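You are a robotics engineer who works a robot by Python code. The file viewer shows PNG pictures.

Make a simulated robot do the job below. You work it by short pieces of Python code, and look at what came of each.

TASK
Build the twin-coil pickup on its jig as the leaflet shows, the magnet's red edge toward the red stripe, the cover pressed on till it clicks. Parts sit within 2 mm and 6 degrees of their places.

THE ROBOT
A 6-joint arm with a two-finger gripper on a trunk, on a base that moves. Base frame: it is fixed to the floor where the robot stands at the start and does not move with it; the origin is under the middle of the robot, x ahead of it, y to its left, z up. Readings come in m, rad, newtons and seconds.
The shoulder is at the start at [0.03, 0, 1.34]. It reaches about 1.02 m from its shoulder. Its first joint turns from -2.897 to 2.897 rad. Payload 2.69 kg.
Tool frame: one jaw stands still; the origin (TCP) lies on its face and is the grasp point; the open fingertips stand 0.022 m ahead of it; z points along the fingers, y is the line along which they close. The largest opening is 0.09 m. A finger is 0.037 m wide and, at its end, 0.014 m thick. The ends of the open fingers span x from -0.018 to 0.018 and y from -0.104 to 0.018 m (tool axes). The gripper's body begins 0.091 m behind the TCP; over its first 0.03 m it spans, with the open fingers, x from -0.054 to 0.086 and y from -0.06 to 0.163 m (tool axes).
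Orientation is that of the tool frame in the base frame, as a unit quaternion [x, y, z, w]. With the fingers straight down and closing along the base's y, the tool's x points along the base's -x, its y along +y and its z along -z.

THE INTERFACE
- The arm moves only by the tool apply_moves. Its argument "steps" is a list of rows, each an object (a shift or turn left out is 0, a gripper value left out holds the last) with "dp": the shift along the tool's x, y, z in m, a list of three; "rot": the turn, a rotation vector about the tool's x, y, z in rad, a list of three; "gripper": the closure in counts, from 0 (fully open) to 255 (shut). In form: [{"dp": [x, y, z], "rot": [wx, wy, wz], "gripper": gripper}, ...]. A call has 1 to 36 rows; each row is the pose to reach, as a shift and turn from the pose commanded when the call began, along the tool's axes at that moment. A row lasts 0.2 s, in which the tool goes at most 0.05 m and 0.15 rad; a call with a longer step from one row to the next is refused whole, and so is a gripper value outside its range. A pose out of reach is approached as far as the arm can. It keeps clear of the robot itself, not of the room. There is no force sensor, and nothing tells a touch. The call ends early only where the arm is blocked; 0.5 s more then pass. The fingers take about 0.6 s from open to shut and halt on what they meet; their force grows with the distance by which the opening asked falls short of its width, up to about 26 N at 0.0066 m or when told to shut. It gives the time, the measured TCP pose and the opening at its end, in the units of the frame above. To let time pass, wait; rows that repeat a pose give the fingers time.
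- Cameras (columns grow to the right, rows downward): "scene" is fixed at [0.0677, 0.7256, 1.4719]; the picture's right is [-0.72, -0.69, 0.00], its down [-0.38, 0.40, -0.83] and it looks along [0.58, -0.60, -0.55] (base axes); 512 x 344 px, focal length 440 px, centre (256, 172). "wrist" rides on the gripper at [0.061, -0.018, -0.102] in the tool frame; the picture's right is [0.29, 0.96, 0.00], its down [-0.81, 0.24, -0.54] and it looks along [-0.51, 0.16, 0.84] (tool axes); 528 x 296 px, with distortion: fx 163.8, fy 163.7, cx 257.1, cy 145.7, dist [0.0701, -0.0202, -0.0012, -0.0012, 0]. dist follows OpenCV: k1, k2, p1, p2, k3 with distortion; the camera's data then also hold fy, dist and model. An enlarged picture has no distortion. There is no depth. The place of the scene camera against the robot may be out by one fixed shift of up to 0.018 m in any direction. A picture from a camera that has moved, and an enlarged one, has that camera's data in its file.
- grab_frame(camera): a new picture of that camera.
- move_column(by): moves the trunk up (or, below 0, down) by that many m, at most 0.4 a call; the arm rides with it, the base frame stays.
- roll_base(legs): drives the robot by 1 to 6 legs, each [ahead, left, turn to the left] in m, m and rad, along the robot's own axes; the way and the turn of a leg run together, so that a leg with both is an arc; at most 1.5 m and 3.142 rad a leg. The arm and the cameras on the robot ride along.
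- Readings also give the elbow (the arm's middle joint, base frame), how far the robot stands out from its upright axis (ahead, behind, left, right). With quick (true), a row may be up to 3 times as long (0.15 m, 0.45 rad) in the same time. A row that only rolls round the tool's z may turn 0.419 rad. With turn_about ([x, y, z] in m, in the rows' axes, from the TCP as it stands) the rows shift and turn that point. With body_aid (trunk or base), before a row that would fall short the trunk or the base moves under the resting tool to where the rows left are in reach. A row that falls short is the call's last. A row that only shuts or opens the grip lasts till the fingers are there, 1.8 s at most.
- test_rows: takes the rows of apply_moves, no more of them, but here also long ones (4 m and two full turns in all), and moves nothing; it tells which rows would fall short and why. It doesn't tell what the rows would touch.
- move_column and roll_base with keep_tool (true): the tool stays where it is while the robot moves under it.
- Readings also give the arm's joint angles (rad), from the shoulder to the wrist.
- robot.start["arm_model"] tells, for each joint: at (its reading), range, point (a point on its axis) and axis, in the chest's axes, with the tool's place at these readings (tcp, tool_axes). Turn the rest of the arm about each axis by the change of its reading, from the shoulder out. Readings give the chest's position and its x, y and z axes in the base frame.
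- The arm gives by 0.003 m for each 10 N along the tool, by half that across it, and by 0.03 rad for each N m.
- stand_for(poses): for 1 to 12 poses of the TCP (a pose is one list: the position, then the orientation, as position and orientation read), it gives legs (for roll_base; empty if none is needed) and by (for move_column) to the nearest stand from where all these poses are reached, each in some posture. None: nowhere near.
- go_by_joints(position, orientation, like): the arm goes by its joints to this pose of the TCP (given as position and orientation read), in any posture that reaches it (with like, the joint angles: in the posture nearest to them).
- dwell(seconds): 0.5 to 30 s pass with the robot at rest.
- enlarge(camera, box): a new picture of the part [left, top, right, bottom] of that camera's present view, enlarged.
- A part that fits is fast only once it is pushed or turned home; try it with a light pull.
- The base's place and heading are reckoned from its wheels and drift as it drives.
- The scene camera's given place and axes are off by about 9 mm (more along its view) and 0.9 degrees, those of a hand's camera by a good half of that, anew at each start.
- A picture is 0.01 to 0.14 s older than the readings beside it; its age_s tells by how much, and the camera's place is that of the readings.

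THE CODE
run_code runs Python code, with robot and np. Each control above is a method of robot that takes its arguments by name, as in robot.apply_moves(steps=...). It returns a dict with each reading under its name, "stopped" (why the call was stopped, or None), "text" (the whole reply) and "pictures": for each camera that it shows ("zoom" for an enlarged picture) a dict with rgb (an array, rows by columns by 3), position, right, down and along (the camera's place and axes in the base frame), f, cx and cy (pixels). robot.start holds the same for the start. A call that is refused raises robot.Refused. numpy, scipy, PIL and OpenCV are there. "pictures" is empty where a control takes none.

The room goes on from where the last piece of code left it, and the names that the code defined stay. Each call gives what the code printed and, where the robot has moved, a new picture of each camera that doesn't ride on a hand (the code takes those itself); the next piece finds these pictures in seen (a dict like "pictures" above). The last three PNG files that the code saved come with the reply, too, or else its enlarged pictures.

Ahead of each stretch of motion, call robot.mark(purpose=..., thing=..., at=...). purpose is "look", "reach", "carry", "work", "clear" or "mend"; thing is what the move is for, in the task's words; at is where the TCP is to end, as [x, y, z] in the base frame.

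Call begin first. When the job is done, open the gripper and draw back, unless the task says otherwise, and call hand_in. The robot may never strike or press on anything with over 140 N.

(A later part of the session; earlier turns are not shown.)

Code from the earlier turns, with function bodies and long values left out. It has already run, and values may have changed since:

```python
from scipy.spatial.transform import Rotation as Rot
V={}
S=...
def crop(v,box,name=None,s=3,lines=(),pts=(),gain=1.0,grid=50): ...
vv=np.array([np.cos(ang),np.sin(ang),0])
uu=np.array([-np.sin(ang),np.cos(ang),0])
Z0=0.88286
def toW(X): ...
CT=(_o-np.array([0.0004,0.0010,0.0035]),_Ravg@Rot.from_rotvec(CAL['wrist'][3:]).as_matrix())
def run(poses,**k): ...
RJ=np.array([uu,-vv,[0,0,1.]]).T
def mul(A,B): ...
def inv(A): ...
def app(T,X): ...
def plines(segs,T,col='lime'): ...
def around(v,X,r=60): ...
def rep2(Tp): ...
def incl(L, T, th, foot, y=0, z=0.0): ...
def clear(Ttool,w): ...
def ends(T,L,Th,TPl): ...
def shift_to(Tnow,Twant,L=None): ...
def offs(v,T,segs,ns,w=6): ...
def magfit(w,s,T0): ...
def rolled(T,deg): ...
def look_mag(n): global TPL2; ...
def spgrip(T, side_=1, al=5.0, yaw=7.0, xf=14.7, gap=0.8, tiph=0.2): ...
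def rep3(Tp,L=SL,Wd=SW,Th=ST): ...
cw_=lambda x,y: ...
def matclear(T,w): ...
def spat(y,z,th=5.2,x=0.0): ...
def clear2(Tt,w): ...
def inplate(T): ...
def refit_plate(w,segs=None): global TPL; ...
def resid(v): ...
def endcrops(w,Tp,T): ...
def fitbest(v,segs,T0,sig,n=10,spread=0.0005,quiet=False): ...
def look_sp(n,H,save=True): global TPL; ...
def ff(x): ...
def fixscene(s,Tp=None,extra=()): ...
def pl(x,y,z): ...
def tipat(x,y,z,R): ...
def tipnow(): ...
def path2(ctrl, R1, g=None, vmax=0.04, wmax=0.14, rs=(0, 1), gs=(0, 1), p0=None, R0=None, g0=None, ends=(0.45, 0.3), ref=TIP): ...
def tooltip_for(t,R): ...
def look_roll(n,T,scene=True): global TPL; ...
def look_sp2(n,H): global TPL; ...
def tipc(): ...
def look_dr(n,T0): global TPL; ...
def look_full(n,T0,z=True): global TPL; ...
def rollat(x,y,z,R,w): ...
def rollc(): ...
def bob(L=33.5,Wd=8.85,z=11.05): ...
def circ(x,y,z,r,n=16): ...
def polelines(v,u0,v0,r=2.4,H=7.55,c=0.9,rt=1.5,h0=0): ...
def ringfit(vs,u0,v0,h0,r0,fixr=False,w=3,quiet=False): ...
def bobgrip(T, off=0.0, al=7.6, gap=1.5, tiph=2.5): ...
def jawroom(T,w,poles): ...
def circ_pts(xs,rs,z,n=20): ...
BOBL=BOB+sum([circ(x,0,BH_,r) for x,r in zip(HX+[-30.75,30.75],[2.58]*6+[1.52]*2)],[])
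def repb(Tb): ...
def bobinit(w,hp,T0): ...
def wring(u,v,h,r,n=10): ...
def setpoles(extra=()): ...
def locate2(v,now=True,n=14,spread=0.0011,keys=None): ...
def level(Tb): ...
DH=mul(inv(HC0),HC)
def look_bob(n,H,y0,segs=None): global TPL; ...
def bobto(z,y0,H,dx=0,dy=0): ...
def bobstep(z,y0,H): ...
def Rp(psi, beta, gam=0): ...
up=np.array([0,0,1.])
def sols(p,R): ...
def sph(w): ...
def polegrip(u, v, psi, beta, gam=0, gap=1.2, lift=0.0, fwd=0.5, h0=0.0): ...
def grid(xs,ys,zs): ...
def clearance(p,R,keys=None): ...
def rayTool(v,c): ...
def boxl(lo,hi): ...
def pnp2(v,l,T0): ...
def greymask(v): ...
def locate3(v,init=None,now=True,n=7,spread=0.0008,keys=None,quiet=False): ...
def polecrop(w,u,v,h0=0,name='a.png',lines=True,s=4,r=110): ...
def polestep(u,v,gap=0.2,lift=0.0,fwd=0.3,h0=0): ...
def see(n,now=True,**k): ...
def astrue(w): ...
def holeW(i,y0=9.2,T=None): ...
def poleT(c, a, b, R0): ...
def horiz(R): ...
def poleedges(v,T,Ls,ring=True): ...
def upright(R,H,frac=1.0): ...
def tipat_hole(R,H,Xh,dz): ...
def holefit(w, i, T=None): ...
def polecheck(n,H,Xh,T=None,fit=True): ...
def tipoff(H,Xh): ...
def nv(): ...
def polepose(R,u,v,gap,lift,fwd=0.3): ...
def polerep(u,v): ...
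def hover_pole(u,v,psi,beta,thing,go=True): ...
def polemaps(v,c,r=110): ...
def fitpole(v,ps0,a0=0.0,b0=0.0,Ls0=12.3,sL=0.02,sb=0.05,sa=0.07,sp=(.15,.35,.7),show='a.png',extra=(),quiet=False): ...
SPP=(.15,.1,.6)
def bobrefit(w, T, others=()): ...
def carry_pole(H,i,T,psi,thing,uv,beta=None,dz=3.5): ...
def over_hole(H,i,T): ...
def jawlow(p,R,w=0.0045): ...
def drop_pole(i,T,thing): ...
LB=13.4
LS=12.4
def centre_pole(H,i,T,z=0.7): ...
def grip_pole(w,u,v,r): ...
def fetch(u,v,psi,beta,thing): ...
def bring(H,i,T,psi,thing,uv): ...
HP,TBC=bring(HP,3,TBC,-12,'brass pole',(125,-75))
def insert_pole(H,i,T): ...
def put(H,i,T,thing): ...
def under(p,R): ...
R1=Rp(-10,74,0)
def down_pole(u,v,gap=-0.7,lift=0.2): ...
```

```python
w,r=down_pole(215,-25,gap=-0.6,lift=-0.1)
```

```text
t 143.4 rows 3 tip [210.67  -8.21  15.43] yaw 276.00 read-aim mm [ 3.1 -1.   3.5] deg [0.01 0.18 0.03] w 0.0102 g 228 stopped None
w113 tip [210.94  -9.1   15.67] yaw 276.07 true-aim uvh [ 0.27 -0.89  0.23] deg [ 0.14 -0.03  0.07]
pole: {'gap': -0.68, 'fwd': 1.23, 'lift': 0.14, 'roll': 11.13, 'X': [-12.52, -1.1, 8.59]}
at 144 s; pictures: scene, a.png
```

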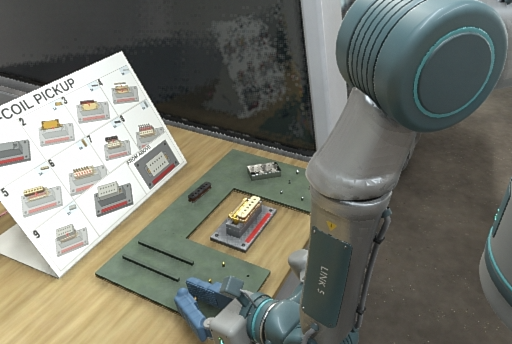

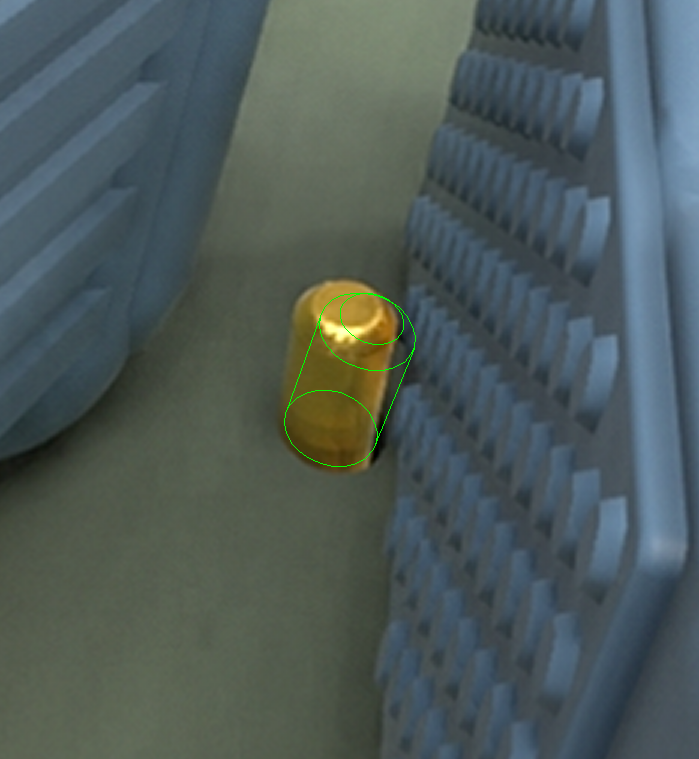

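```python
def grip_pole(w,u,v,r,lift=0.3):
    fix=abs(r['gap']+0.15)>0.5 or abs(r['fwd']-0.2)>0.75 or r['lift']>lift+0.55
    if fix:
        S['p'],S['R']=V[w]['p'].copy(),V[w]['R'].copy();R=S['R'];p=polepose(R,u,v,-0.15,lift,0.2);run([(p,R,None),(p,R,248)])
    else: run([(S['p'],S['R'],248)])
    w=see(nv(),quiet=True);r=polerep(u,v);ps0=r['X']*1e-3;ps0[1]=-0.0013
    x,Tp=fitpole(w,ps0,a0=(r['gap']+0.5)/10.5,Ls0=7.3,sL=0.1,sp=SPP,show='b.png')
    Tp=poleT(Tp[0],x[3],x[4]*0.7,horiz(S['R']));return mul(inv((S['p'],S['R'])),Tp)
HP=grip_pole(w,215,-25,r,lift=0.1)
```

```text
t 144.4 rows 2 tip [210.23  -8.18  15.63] yaw 276.07 read-aim mm [ 4.8 -1.2  4.1] deg [ 0.25 -0.26 -0.06] w 0.0039 g 248 stopped None
w114 tip [210.53  -7.76  15.99] yaw 276.06 true-aim uvh [0.3  0.42 0.36] deg [-0.42  0.16 -0.  ]
pole: {'gap': -0.55, 'fwd': -0.19, 'lift': 0.45, 'roll': 11.39, 'X': [-13.12, -1.23, 7.26]}
pole: shoulder [-13.56  -1.51   6.41] lean side -0.6 fore 5.7 Ls 7.25 scores [np.float64(44.2), np.float64(43.9), np.float64(43.9), np.float64(43.0)]
at 144 s; pictures: scene, b.png
```

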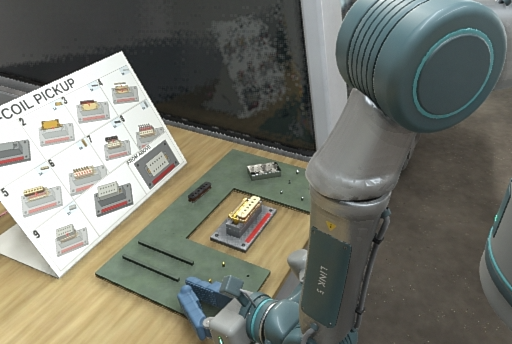

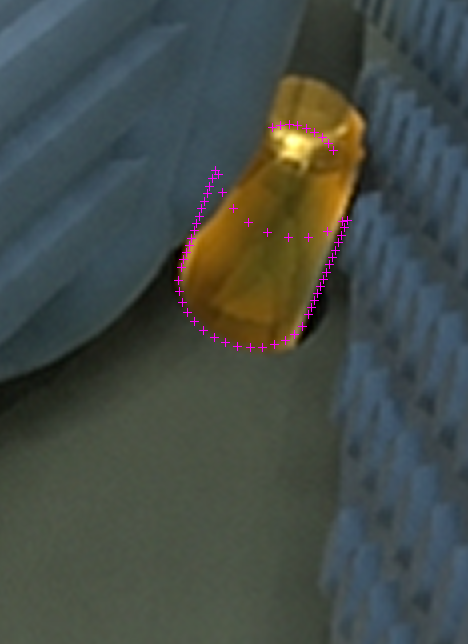

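```python
ps0=np.array([-12.9,-1.3,8.2])*1e-3
x,Tp=fitpole(w:='w114',ps0,b0=-0.1,Ls0=7.3,sL=0.1,sp=(.15,.1,.4),sb=0.04,show='b.png');HP=mul(inv((S['p'],S['R'])),Tp)
robot.mark(purpose='carry',thing='brass pole',at=[float(x) for x in holeW(2)])
run([(S['p']+up*0.0015,S['R'],None),(S['p']+up*0.0045,S['R'],None)])
w=see(nv(),quiet=True);r=polerep(215,-25)
x,Tp=fitpole(w,np.r_[HP[0][0],-0.0013,HP[0][2]],a0=x[3],b0=x[4],Ls0=7.3+r['lift']-0.45,sL=0.2,sp=(.3,.1,.4),sb=0.04,show='a.png')
```

```text
pole: shoulder [-12.81  -1.37   8.61] lean side 1.1 fore -6.9 Ls 7.30 scores [np.float64(45.0), np.float64(45.0), np.float64(44.9), np.float64(44.8)]
t 145.2 rows 2 tip [210.53  -7.76  20.49] yaw 276.06 read-aim mm [4.9 0.3 2.1] deg [-0.08  0.26  0.2 ] w 0.0039 g 248 stopped None
w115 tip [210.42  -7.08  18.75] yaw 276.08 true-aim uvh [-0.11  0.68 -1.74] deg [ 0.17 -0.12  0.02]
pole: {'gap': -0.55, 'fwd': -0.87, 'lift': 3.21, 'roll': 14.16, 'X': [-15.99, -1.23, 7.39]}
pole: shoulder [-12.86  -1.29   8.55] lean side 0.3 fore -7.7 Ls 10.00 scores [np.float64(44.0), np.float64(44.0), np.float64(43.9), np.float64(43.8)]
at 145 s; pictures: scene, b.png, a.png
```

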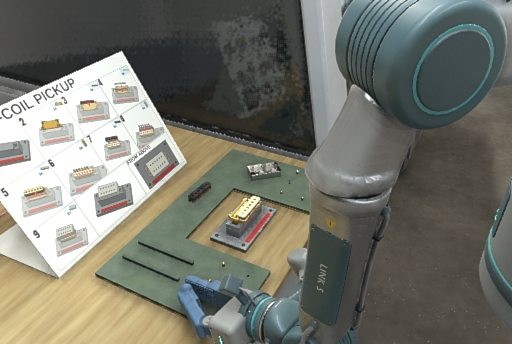

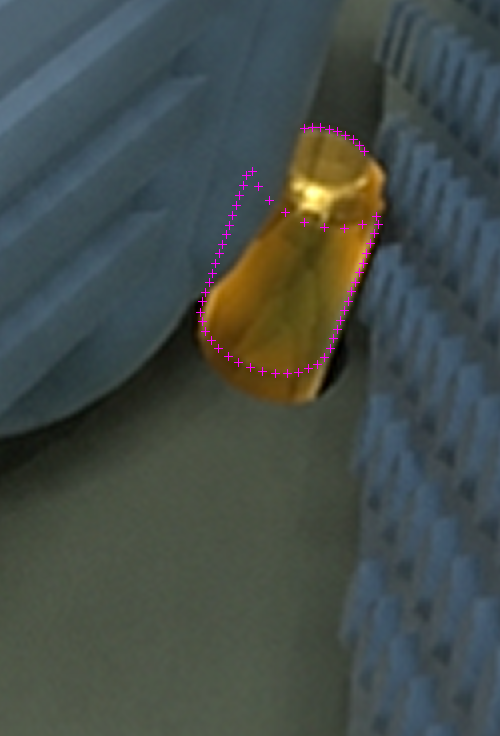

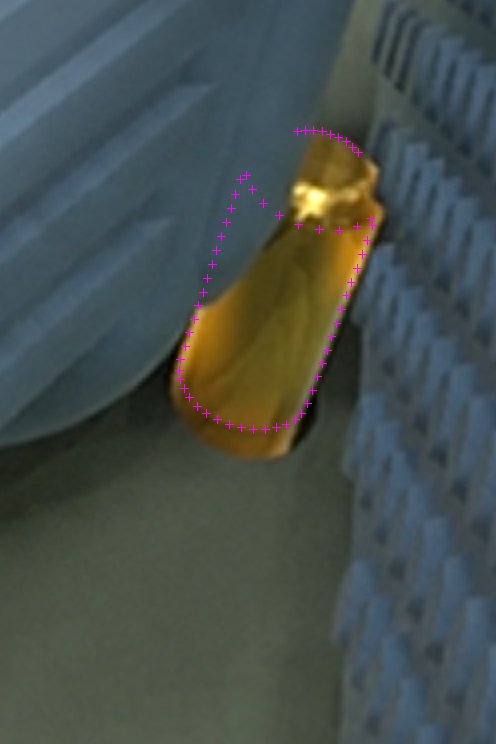

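```python
wg='w115'
HP=mul(inv((S['p'],S['R'])),poleT(Tp[0],x[3],np.radians(-10),horiz(S['R'])))
def over_hole(H,i,T,sb=0.05):
    w=see(nv(),quiet=True);Tt=(S['p'],S['R']);Hz=horiz(S['R']);rv=Hz.T@Rot.from_matrix(mul(Tt,H)[1]@RJ.T).as_rotvec()
    ps0=H[0].copy();ps0[1]=-0.00125
    x,Tp=fitpole(w,ps0,a0=rv[2],b0=rv[1],Ls0=LS,sp=(.1,.1,.3),sa=0.05,sb=sb,show=None);T=bobrefit(w,T,[Tp]);Xh=holeW(i,T=T)
    print('tip - hole',np.round(toW(app(Tp,[0,0,-LB*1e-3]))-toW(Xh),2),'lean',np.round(np.degrees(np.array([uu,vv])@Tp[1][:,2]),1),'w',S['w'])
    crop(w,around(w,np.array([Tp[0],Xh]),80),'a.png',s=4,gain=1.3,grid=None,pts=poleedges(w,Tp,LS)[0][::2],lines=plines(BOBL,mul(T,inv(DH))))
    return mul(inv(Tt),Tp),T
HP,TBC=carry_pole(HP,2,TBC,-12,'brass pole',(215,-25),dz=5.0)
def socket_offset(wg,H,uv):
    # where the held pole's axis met the mat in the pick-up picture, against its socket
    Tp=mul((V[wg]['p'],V[wg]['R']),H);a=Tp[1][:,2];X=toW(Tp[0]-a*(Tp[0][2]-Z0)/a[2]);return np.round(X[:2]-uv,2)
print(socket_offset('w114',HP,(215,-25)),socket_offset('w115',HP,(215,-25)))
```

```text
min clearances {'fix': 12, 'mov': 12, 'body': 27, 'white': 61, 'cam': 125, 'wrist': 161} end {'fix': 9, 'mov': 9, 'body': 24, 'white': 58, 'cam': 127, 'wrist': 158}
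every row is in reach
t 147.6 rows 11 tip [-9.12  4.61 74.98] yaw 274.42 read-aim mm [ 4.9 -1.   4. ] deg [ 0.02 -0.02  0.45] w 0.0039 g 248 stopped None
w116 tip [-9.22  4.66 75.81] yaw 274.86 true-aim uvh [-0.1   0.06  0.83] deg [-0.03  0.04  0.44]
pole: shoulder [-12.88  -1.25   8.53] lean side 1.5 fore 0.6 Ls 12.40 scores [np.float64(44.3), np.float64(44.3), np.float64(44.3), np.float64(44.2)]
bobbin moved [-0.32  0.06 -0.  ]
tip - hole [0.31 0.49 5.82] lean [-1.4 -0.9] w 0.0039
[0.2  0.34] [0.21 0.61]
at 148 s; pictures: scene, a.png
```

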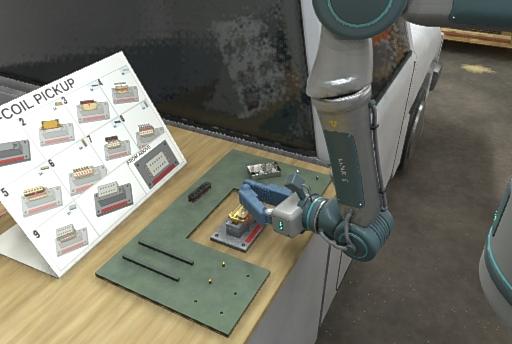

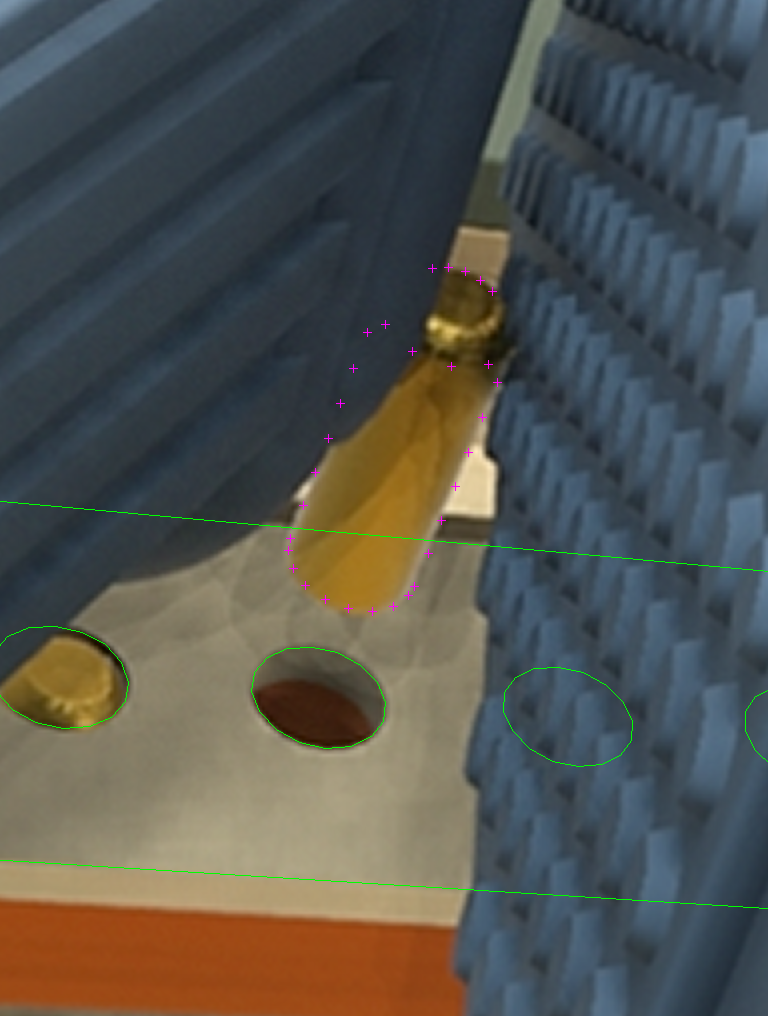

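```python
def alongray(H,s):
    d=CT[0]-H[0];return H[0]+d/np.linalg.norm(d)*s*1e-3,H[1]
HP=alongray(HP,0.5);print(tipoff(HP,holeW(2)))
HP,TBC=centre_pole(HP,2,TBC,z=1.0)
```

```text
[0.4421 0.1226 6.1366]
t 148.1 rows 1 tip [-9.66  4.54 70.67] yaw 274.86 read-aim mm [ 4.7 -0.8  4.7] deg [-0.03 -0.    0.01] w 0.0039 g 248 stopped None
w117 tip [-9.38  4.66 71.27] yaw 274.76 true-aim uvh [0.28 0.11 0.59] deg [-0.01 -0.02 -0.1 ]
pole: shoulder [-12.6   -1.29   8.14] lean side 2.3 fore -0.1 Ls 12.40 scores [np.float64(50.4), np.float64(50.4), np.float64(49.9), np.float64(49.9)]
bobbin moved [ 0.01 -0.04  0.  ]
tip - hole [0.49 0.07 1.6 ] lean [-2.2 -0.4] w 0.0039
at 148 s; pictures: scene, a.png
```

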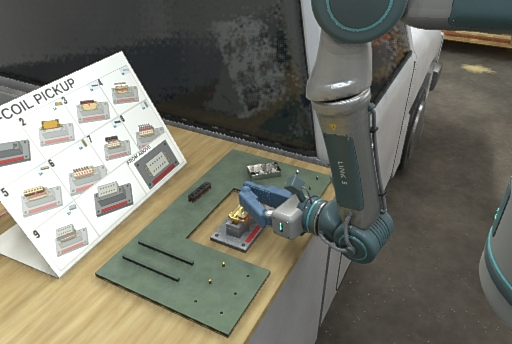

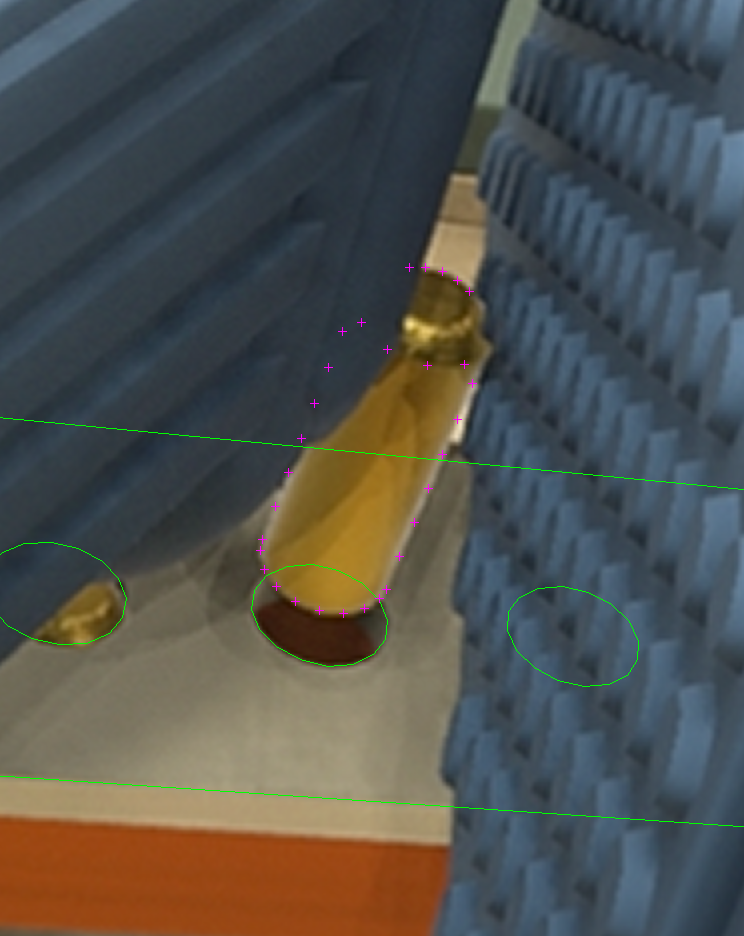

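```python
import inspect
ok=put(HP,2,TBC,'brass pole');print(ok,S['w'])
```

```text
t 148.9 rows 2 tip [-9.87  4.58 65.87] yaw 274.76 read-aim mm [4.5 0.1 3.4] deg [0.05 0.17 0.03] w 0.0039 g 248 stopped None
w118 tip [-10.49   4.12  65.26] yaw 274.76 true-aim uvh [-0.63 -0.46 -0.61] deg [-0.06  0.01  0.  ]
depth asked 3.8 tip - hole [-0.62 -0.44 -4.42] w 0.0039
pole: shoulder [-12.65  -1.32   8.2 ] lean side 2.5 fore 1.0 Ls 8.83 scores [np.float64(44.9), np.float64(44.9), np.float64(44.8), np.float64(44.7)]
slip -0.04
t 149.5 rows 1 tip [-9.87  4.58 65.87] yaw 274.76 read-aim mm [4.7 0.5 2.9] deg [-0.03  0.17 -0.05] w 0.0101 g 228 stopped None
w119 tip [-9.78  4.25 64.96] yaw 274.78 true-aim uvh [ 0.09 -0.33 -0.91] deg [ 0.02 -0.03  0.02]
True 0.0101
at 150 s; pictures: scene, b.png, c.png
```

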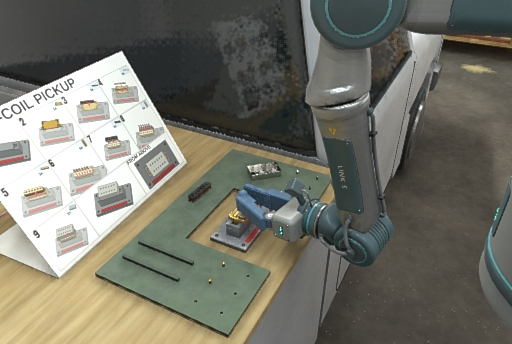

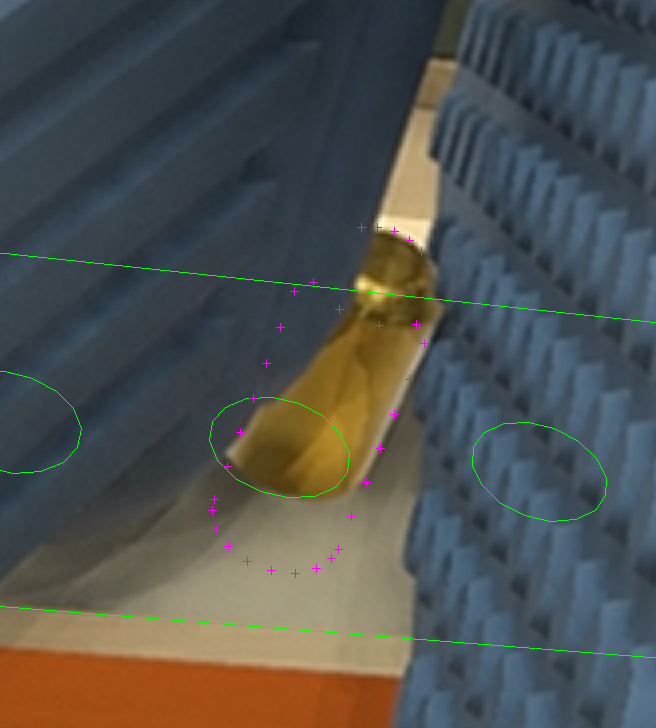

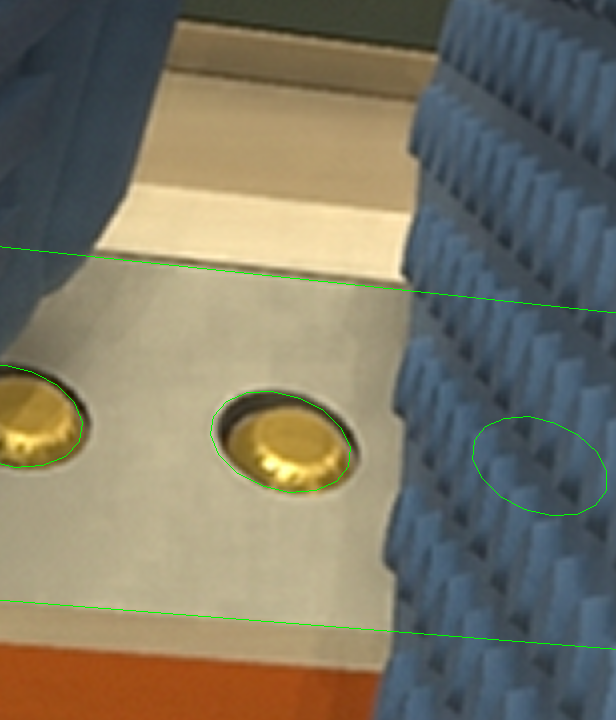

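```python
R1=Rp(-10,74,0);print(under(polepose(R1,170,-25,-0.6,-0.1),R1))
w=hover_pole(170,-25,-10,74,'brass pole')
```

```text
{'boxmax': (2.2, [206.0, -120.0]), 'boxseen': (8.5, [198.0, -119.0]), 'white': (91.0, [89.0, -118.0]), 'ring': (109.1, [219.0, -135.0]), 'mov': (6.8, [233.0, -43.0])}
min clearances {'fix': 3, 'mov': 4, 'body': 18, 'white': 65, 'cam': 99, 'wrist': 136} end {'fix': -3, 'mov': -2, 'body': 12, 'white': 103, 'cam': 93, 'wrist': 129}
every row is in reach
t 151.6 rows 8 tip [162.88  -8.7   26.03] yaw 276.47 read-aim mm [4.2 1.6 3.6] deg [-0.27  0.11 -0.21] w 0.0101 g 228 stopped None
   {'n': 1468, 'inl': 1380, 'med': 0.13, 'sd': array([0.03, 0.04, 0.02, 0.13, 0.12, 0.12])} vs reading [ 0.6 -4.1 -1.1  1.3 -2.9 -0.1]
w120 tip [163.83  -7.59  25.86] yaw 276.14 true-aim uvh [ 0.94  1.11 -0.18] deg [ 0.09 -0.26 -0.33]
pole: {'gap': 1.26, 'fwd': -0.64, 'lift': 10.33, 'roll': 21.18, 'X': [-22.76, -3.04, 9.57]}
at 152 s; pictures: scene, a.png
```

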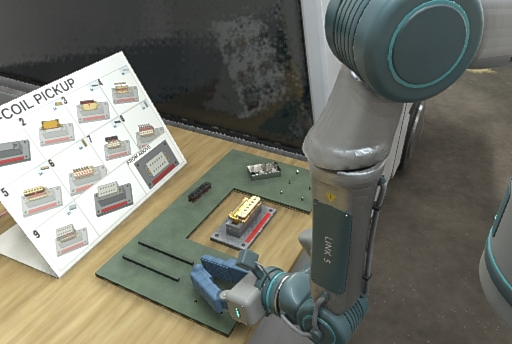

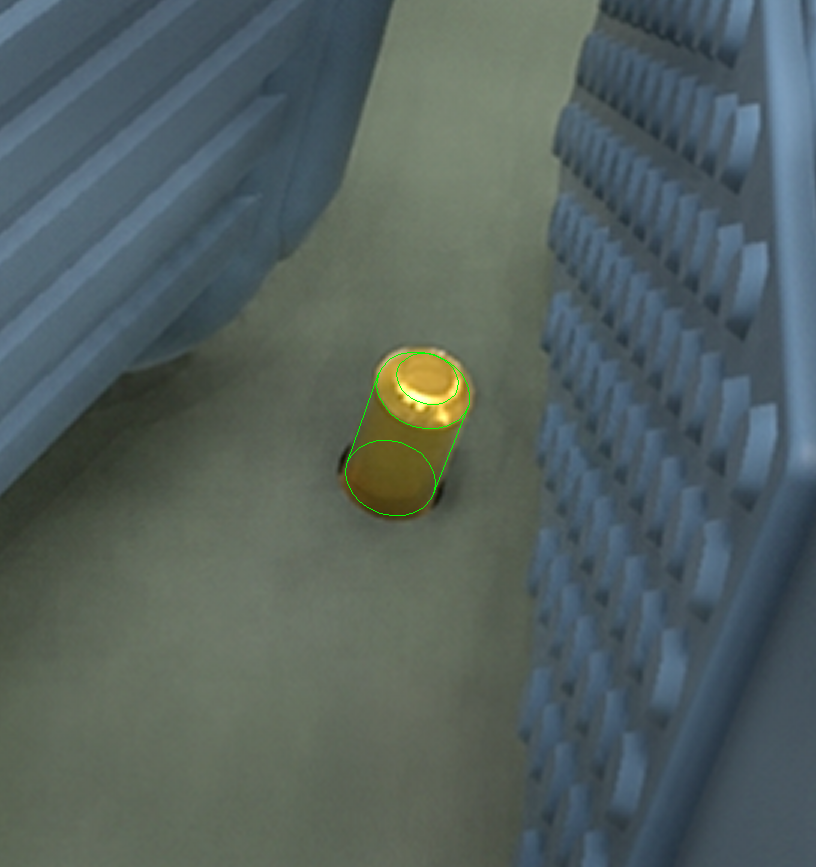

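```python
w,r=down_pole(170,-25,gap=-0.6,lift=-0.1)
assert abs(r['gap'])<1.8 and abs(r['fwd'])<2.2 and r['lift']<2.2
HP=grip_pole(w,170,-25,r,lift=-0.1);print(HP[0]*1e3,S['w'])
```

```text
t 152.5 rows 3 tip [165.78  -8.19  15.43] yaw 276.14 read-aim mm [ 3.  -0.4  4.6] deg [0.02 0.1  0.28] w 0.0101 g 228 stopped None
w121 tip [165.83  -8.39  16.18] yaw 276.19 true-aim uvh [ 0.06 -0.19  0.75] deg [ 0.04 -0.01  0.05]
pole: {'gap': -0.6, 'fwd': 0.5, 'lift': 0.65, 'roll': 11.51, 'X': [-13.16, -1.18, 8.01]}
t 153.6 rows 2 tip [165.33  -8.17  15.43] yaw 276.19 read-aim mm [ 2.7 -0.   4.6] deg [ 0.28 -0.09  0.11] w 0.0043 g 248 stopped None
w122 tip [165.63  -8.45  15.66] yaw 276.26 true-aim uvh [ 0.3  -0.28  0.23] deg [0.12 0.32 0.07]
pole: {'gap': -0.41, 'fwd': 0.54, 'lift': 0.13, 'roll': 11.11, 'X': [-12.71, -1.37, 7.93]}
pole: shoulder [-12.69  -1.34   7.87] lean side 1.9 fore -3.4 Ls 7.35 scores [np.float64(45.1), np.float64(45.0), np.float64(45.0), np.float64(45.0)]
[-12.6946  -1.3404   7.868 ] 0.0043
at 154 s; pictures: scene, a.png, b.png
```

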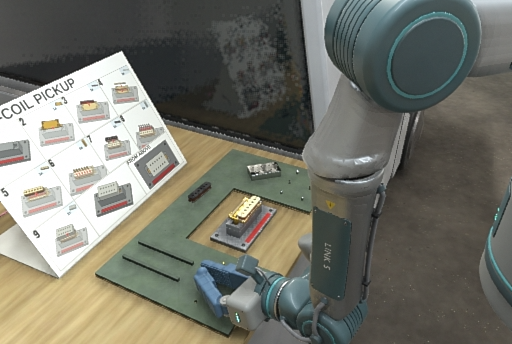

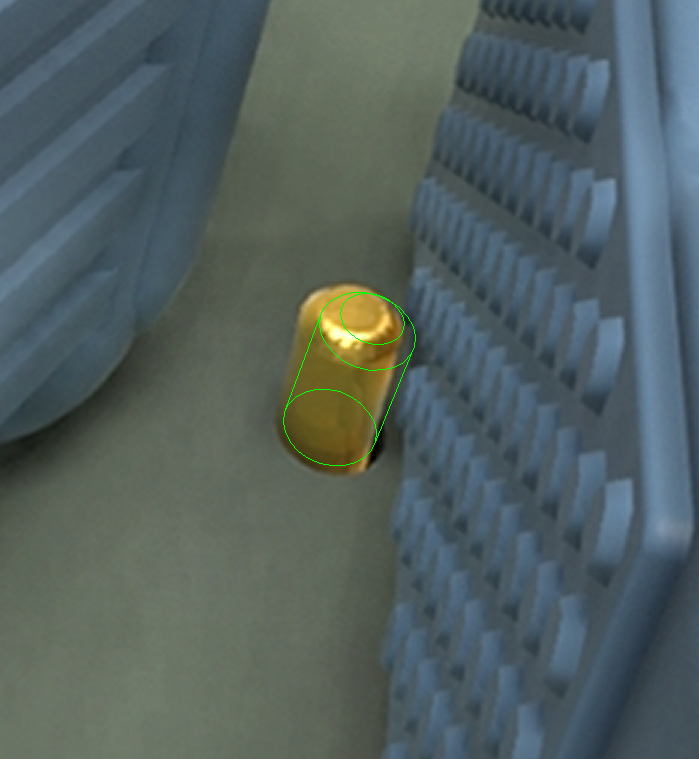

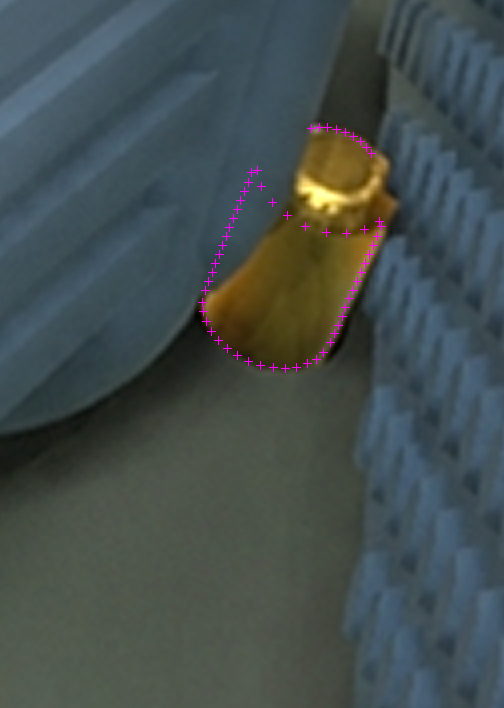

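```python
HP,TBC=bring(HP,1,TBC,-12,'brass pole',(170,-25));print(tipoff(HP,holeW(1,T=TBC)))
```

```text
min clearances {'fix': 10, 'mov': 8, 'body': 37, 'white': 75, 'cam': 124, 'wrist': 160} end {'fix': 6, 'mov': 5, 'body': 34, 'white': 71, 'cam': 135, 'wrist': 170}
every row is in reach
t 155.8 rows 10 tip [-19.4    6.18  72.08] yaw 274.44 read-aim mm [6.1 0.7 2.1] deg [ 0.01 -0.26  0.1 ] w 0.0043 g 248 stopped None
w123 tip [-19.06   7.58  72.36] yaw 274.68 true-aim uvh [0.35 1.4  0.28] deg [-0.19 -0.05  0.24]
pole: shoulder [-12.7   -1.23   7.85] lean side 0.5 fore 1.4 Ls 12.40 scores [np.float64(48.8), np.float64(48.8), np.float64(48.8), np.float64(48.7)]
bobbin moved [-0.33  0.07 -0.  ]
tip - hole [0.46 1.72 4.43] lean [-0.2 -1.5] w 0.0043
t 156.6 rows 1 tip [-19.52   5.86  68.73] yaw 274.68 read-aim mm [ 3.  -1.3  3.1] deg [ 0.01 -0.06 -0.15] w 0.0043 g 248 stopped None
w124 tip [-20.27   5.12  68.37] yaw 274.53 true-aim uvh [-0.75 -0.74 -0.36] deg [-0.03 -0.06 -0.15]
pole: shoulder [-12.73  -1.24   7.83] lean side 0.3 fore 1.8 Ls 12.40 scores [np.float64(53.8), np.float64(53.8), np.float64(53.7), np.float64(53.7)]
bobbin moved [ 0.11  0.1  -0.  ]
tip - hole [-0.88 -0.78  0.41] lean [ 0.1 -1.8] w 0.0043
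[-0.8848 -0.7813  0.4058]
at 157 s; pictures: scene, a.png
```

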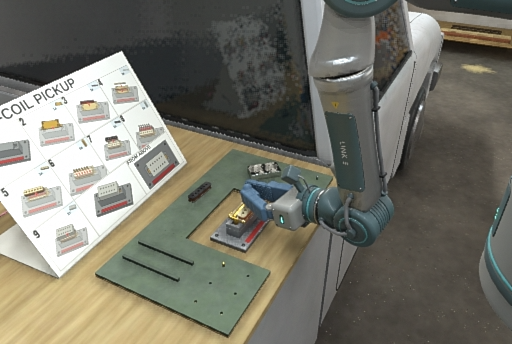

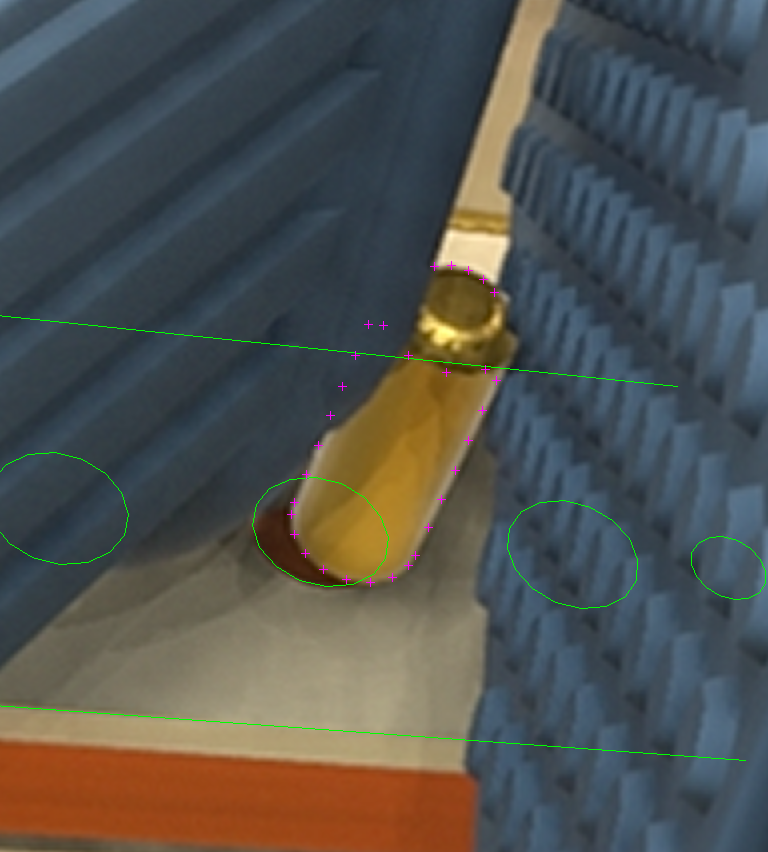

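```python
HP,TBC=centre_pole(HP,1,TBC,z=0.6);d=tipoff(HP,holeW(1,T=TBC));print(d)
if np.hypot(*d[:2])<0.7: print(put(HP,1,TBC,'brass pole'))
```

```text
t 156.9 rows 1 tip [-19.39   5.9   68.56] yaw 274.53 read-aim mm [ 3.  -1.4  3.3] deg [ 0.05 -0.01 -0.  ] w 0.0043 g 248 stopped None
w125 tip [-20.37   5.1   67.93] yaw 274.58 true-aim uvh [-0.98 -0.8  -0.63] deg [0.01 0.03 0.05]
pole: shoulder [-12.73  -1.25   7.83] lean side 0.3 fore 1.9 Ls 12.40 scores [np.float64(52.6), np.float64(52.6), np.float64(52.6), np.float64(52.5)]
bobbin moved [-0.16 -0.15  0.  ]
tip - hole [-0.84 -0.6  -0.03] lean [ 0.1 -1.9] w 0.0043
[-0.8398 -0.5954 -0.0325]
at 157 s; pictures: scene, a.png
```

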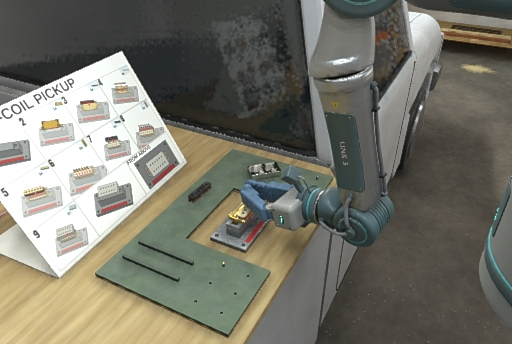

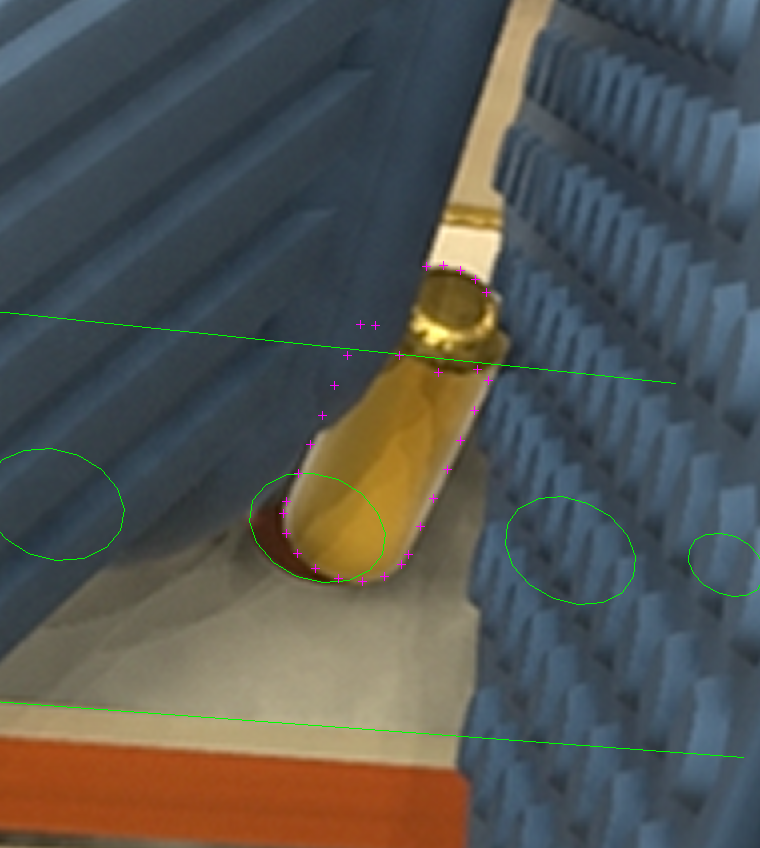

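```python
run([(S['p']+up*0.0013,S['R'],None)]);HP,TBC=over_hole(HP,1,TBC)
```

```text
t 157.4 rows 1 tip [-20.37   5.1   69.23] yaw 274.58 read-aim mm [5.3 0.6 4.1] deg [-0.07  0.05 -0.12] w 0.0043 g 248 stopped None
w126 tip [-20.18   5.6   68.83] yaw 274.59 true-aim uvh [ 0.19  0.5  -0.4 ] deg [-0.01  0.01  0.01]
pole: shoulder [-12.77  -1.25   7.8 ] lean side 0.4 fore 1.7 Ls 12.40 scores [np.float64(54.1), np.float64(54.1), np.float64(54.1), np.float64(54.1)]
bobbin moved [-0.03  0.01 -0.  ]
tip - hole [-0.56 -0.18  0.83] lean [-0.  -1.8] w 0.0043
at 157 s; pictures: scene, a.png
```

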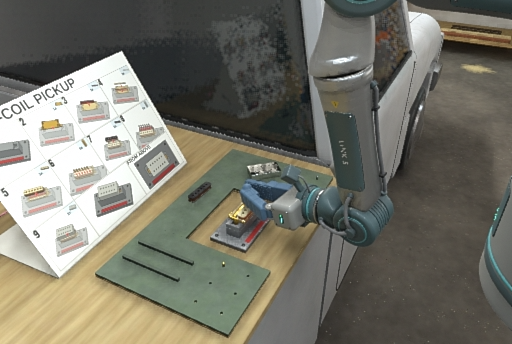

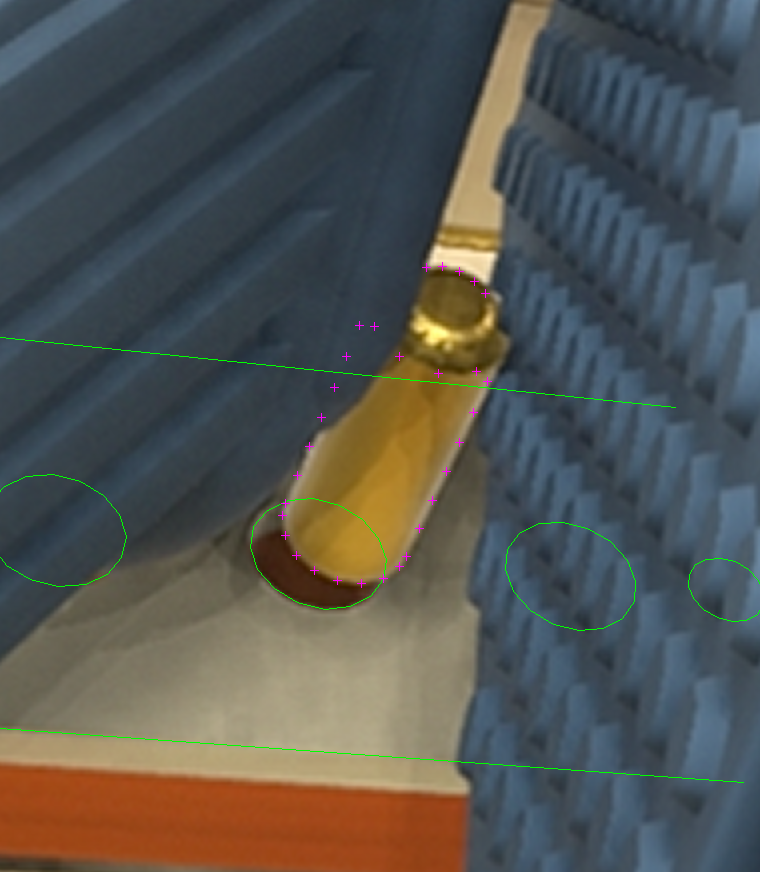

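```python
print(put(HP,1,TBC,'brass pole'))
```

```text
t 158.1 rows 2 tip [-19.61   5.78  64.19] yaw 274.59 read-aim mm [ 4.9 -0.5  5.3] deg [-0.04  0.07  0.19] w 0.0043 g 248 stopped None
w127 tip [-19.77   5.76  67.24] yaw 274.57 true-aim uvh [-0.16 -0.03  3.05] deg [ 0.03 -0.02 -0.02]
depth asked 3.8 tip - hole [-0.16 -0.04 -0.74] w 0.0043
pole: shoulder [-12.8   -1.24   7.92] lean side 0.7 fore 0.1 Ls 12.57 scores [np.float64(51.9), np.float64(51.9), np.float64(51.9), np.float64(51.8)]
slip -0.03
NOT RELEASED
False
at 158 s; pictures: scene, b.png
```

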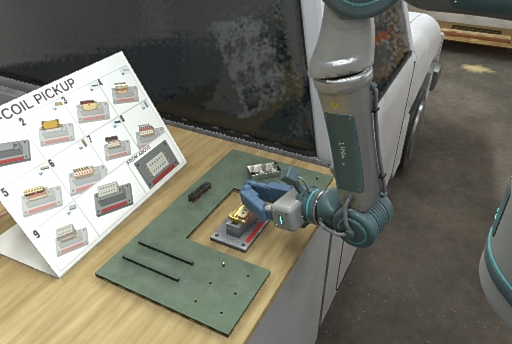

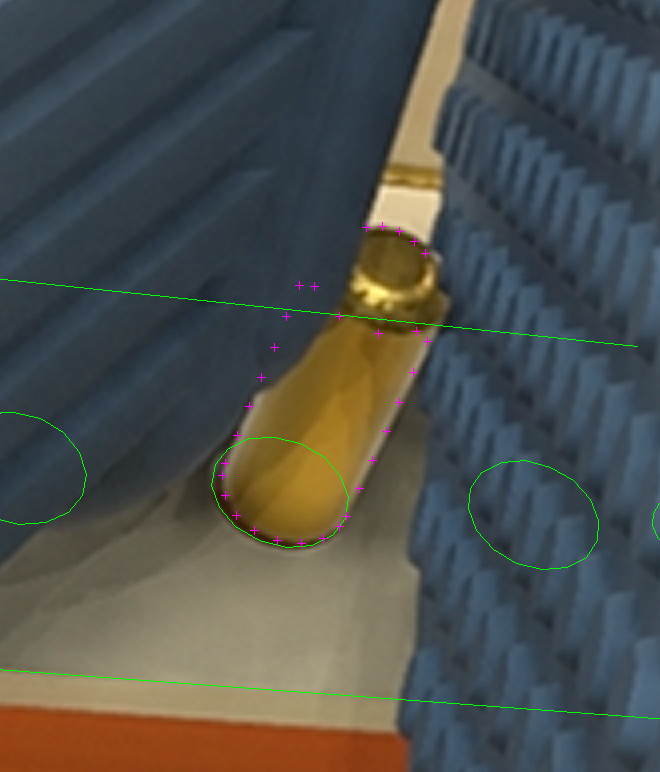

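```python
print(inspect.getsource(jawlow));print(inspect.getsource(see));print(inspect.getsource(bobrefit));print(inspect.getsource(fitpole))
Tt=(V['w127']['p'],V['w127']['R']);Xh=holeW(1,T=TBC)
print('jawlow',(jawlow(*Tt,0.004)-Xh[2])*1e3,clearance(*Tt),under(*Tt))
print('beta',np.degrees(np.arccos(-Tt[1][2,2])),'roll',np.degrees(np.arcsin(Tt[1][2,1])))
crop('w127',around('w127',np.array([Xh]),45),'a.png',s=9,gain=1.6,grid=None)
r=robot.enlarge(camera='scene',box=[215,170,305,230]);from PIL import Image
Image.fromarray(r['pictures']['zoom']['rgb']).save('b.png')
```

```text
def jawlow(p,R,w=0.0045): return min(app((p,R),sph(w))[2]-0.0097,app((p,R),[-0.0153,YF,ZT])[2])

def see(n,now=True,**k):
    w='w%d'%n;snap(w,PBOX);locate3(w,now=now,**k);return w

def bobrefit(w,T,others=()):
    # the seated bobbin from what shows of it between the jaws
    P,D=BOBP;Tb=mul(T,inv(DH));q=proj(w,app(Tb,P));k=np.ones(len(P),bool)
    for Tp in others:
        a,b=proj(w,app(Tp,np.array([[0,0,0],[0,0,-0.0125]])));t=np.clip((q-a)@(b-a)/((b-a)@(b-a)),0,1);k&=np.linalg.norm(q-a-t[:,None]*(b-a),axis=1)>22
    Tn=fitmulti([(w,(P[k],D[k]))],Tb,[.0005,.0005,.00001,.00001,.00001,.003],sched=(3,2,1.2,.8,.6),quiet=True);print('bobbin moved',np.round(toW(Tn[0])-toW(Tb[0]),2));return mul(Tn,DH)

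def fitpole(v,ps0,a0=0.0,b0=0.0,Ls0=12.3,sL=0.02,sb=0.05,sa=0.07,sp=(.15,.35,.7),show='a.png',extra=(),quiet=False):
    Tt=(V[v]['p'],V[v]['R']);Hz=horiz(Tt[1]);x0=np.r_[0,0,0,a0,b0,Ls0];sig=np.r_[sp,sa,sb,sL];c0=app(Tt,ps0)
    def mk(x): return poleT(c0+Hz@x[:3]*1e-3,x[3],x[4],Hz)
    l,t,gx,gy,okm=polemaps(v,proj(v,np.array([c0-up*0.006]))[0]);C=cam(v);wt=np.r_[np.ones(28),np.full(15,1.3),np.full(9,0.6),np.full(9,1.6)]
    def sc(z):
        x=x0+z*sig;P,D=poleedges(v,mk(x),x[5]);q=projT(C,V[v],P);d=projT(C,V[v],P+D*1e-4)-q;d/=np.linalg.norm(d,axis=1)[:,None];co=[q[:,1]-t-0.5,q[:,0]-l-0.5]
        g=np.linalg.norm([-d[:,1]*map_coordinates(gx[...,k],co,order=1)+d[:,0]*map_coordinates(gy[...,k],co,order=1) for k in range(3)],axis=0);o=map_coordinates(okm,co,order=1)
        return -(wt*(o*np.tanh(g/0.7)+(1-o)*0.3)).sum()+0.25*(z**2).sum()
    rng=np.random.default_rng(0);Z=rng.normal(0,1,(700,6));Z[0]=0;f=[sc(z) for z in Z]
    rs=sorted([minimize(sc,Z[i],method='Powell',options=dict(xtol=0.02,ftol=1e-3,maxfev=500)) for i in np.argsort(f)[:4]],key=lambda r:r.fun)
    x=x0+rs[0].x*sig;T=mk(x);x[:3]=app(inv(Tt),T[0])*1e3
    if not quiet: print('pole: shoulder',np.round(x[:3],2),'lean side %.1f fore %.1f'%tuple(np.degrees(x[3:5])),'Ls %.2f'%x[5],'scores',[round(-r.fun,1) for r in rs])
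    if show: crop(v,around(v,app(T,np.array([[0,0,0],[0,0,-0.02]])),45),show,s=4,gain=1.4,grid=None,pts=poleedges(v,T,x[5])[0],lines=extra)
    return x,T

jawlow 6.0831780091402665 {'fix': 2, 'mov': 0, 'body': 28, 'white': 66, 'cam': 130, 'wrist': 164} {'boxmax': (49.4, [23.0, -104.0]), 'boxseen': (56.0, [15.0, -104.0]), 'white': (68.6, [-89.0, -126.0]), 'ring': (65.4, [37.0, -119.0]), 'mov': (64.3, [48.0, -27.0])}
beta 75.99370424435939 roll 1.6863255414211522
at 158 s; pictures: a.png, b.png
```

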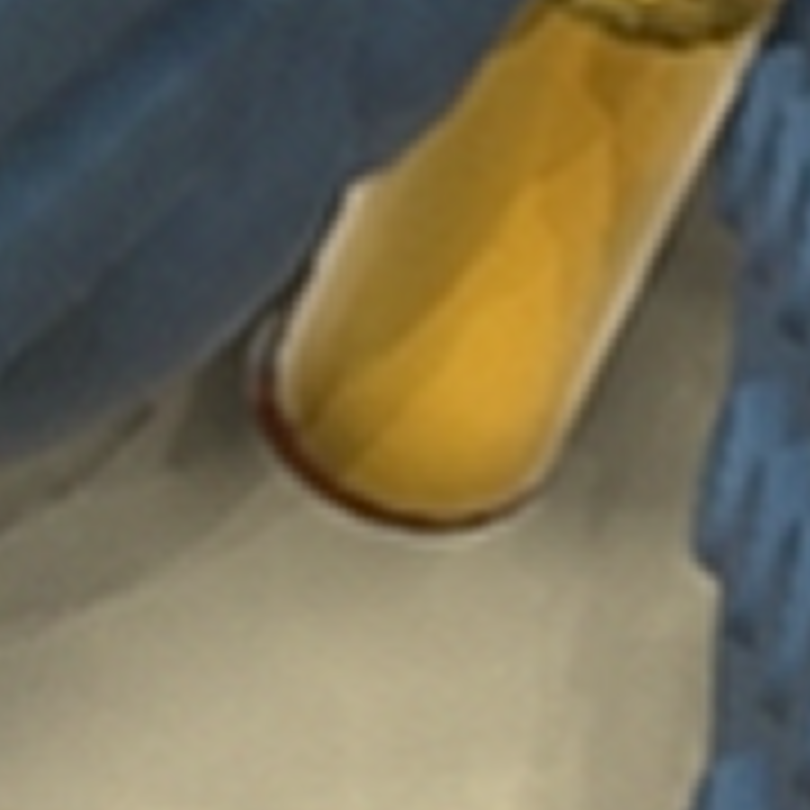

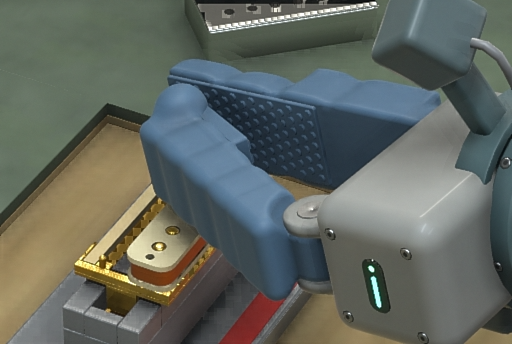

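```python
robot.mark(purpose='mend',thing='brass pole',at=[float(x) for x in S['p']])
p0=S['p'].copy();R=S['R'];sh=(0.35*uu-0.2*vv)*1e-3
run([(p0+up*0.0035+sh,R,None)]);w=see(nv(),quiet=True);print(tipoff(HP,holeW(1,T=TBC)))
crop(w,around(w,np.array([Xh]),45),'a.png',s=9,gain=1.6,grid=None)
```

```text
t 158.6 rows 1 tip [-19.26   5.58  67.69] yaw 274.59 read-aim mm [ 3.3 -0.7  6.6] deg [ 0.12 -0.02  0.17] w 0.0043 g 248 stopped None
w128 tip [-19.61   5.62  67.56] yaw 274.54 true-aim uvh [-0.35  0.04 -0.13] deg [ 0.01 -0.04 -0.05]
[-0.0018 -0.1637 -0.4345]
at 159 s; pictures: scene, a.png
```

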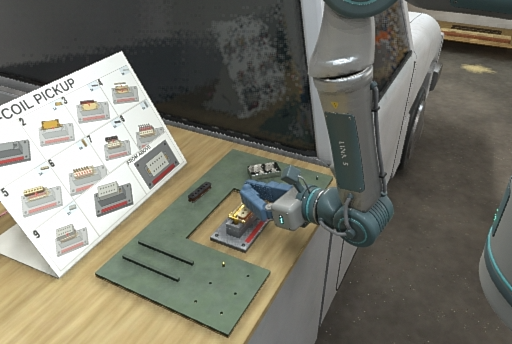

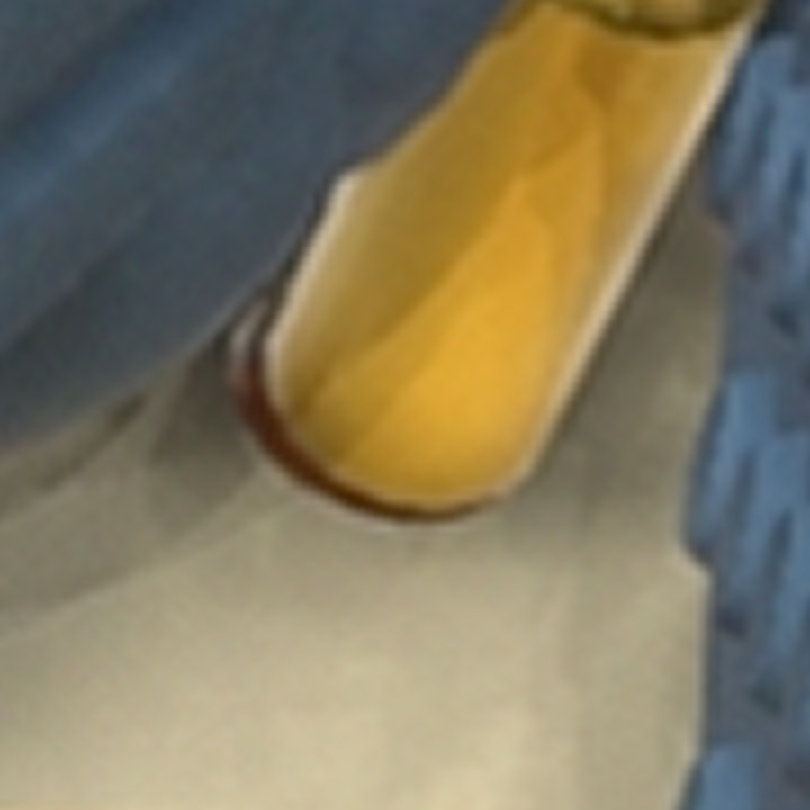

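```python
robot.mark(purpose='carry',thing='brass pole',at=[float(x) for x in S['p']-up*0.003])
p0=S['p'].copy();R=S['R']
run([(p0+0.0003*uu-up*0.0003,R,None),(p0+0.0003*uu-up*0.003,R,None)]);w=see(nv(),quiet=True,now=False)
with astrue(w): print(tipoff(HP,holeW(1,T=TBC)))
crop(w,around(w,np.array([Xh]),45),'a.png',s=9,gain=1.6,grid=None)
```

```text
t 159.2 rows 2 tip [-19.31   5.62  64.56] yaw 274.54 read-aim mm [3.5 0.  5.9] deg [ 0.1  -0.17  0.31] w 0.0043 g 248 stopped None
w129 tip [-19.21   4.66  65.7 ] yaw 274.57 true-aim uvh [ 0.1  -0.95  1.14] deg [-0.05  0.03  0.03]
[ 0.3997 -1.0987 -2.3032]
at 159 s; pictures: scene, a.png
```

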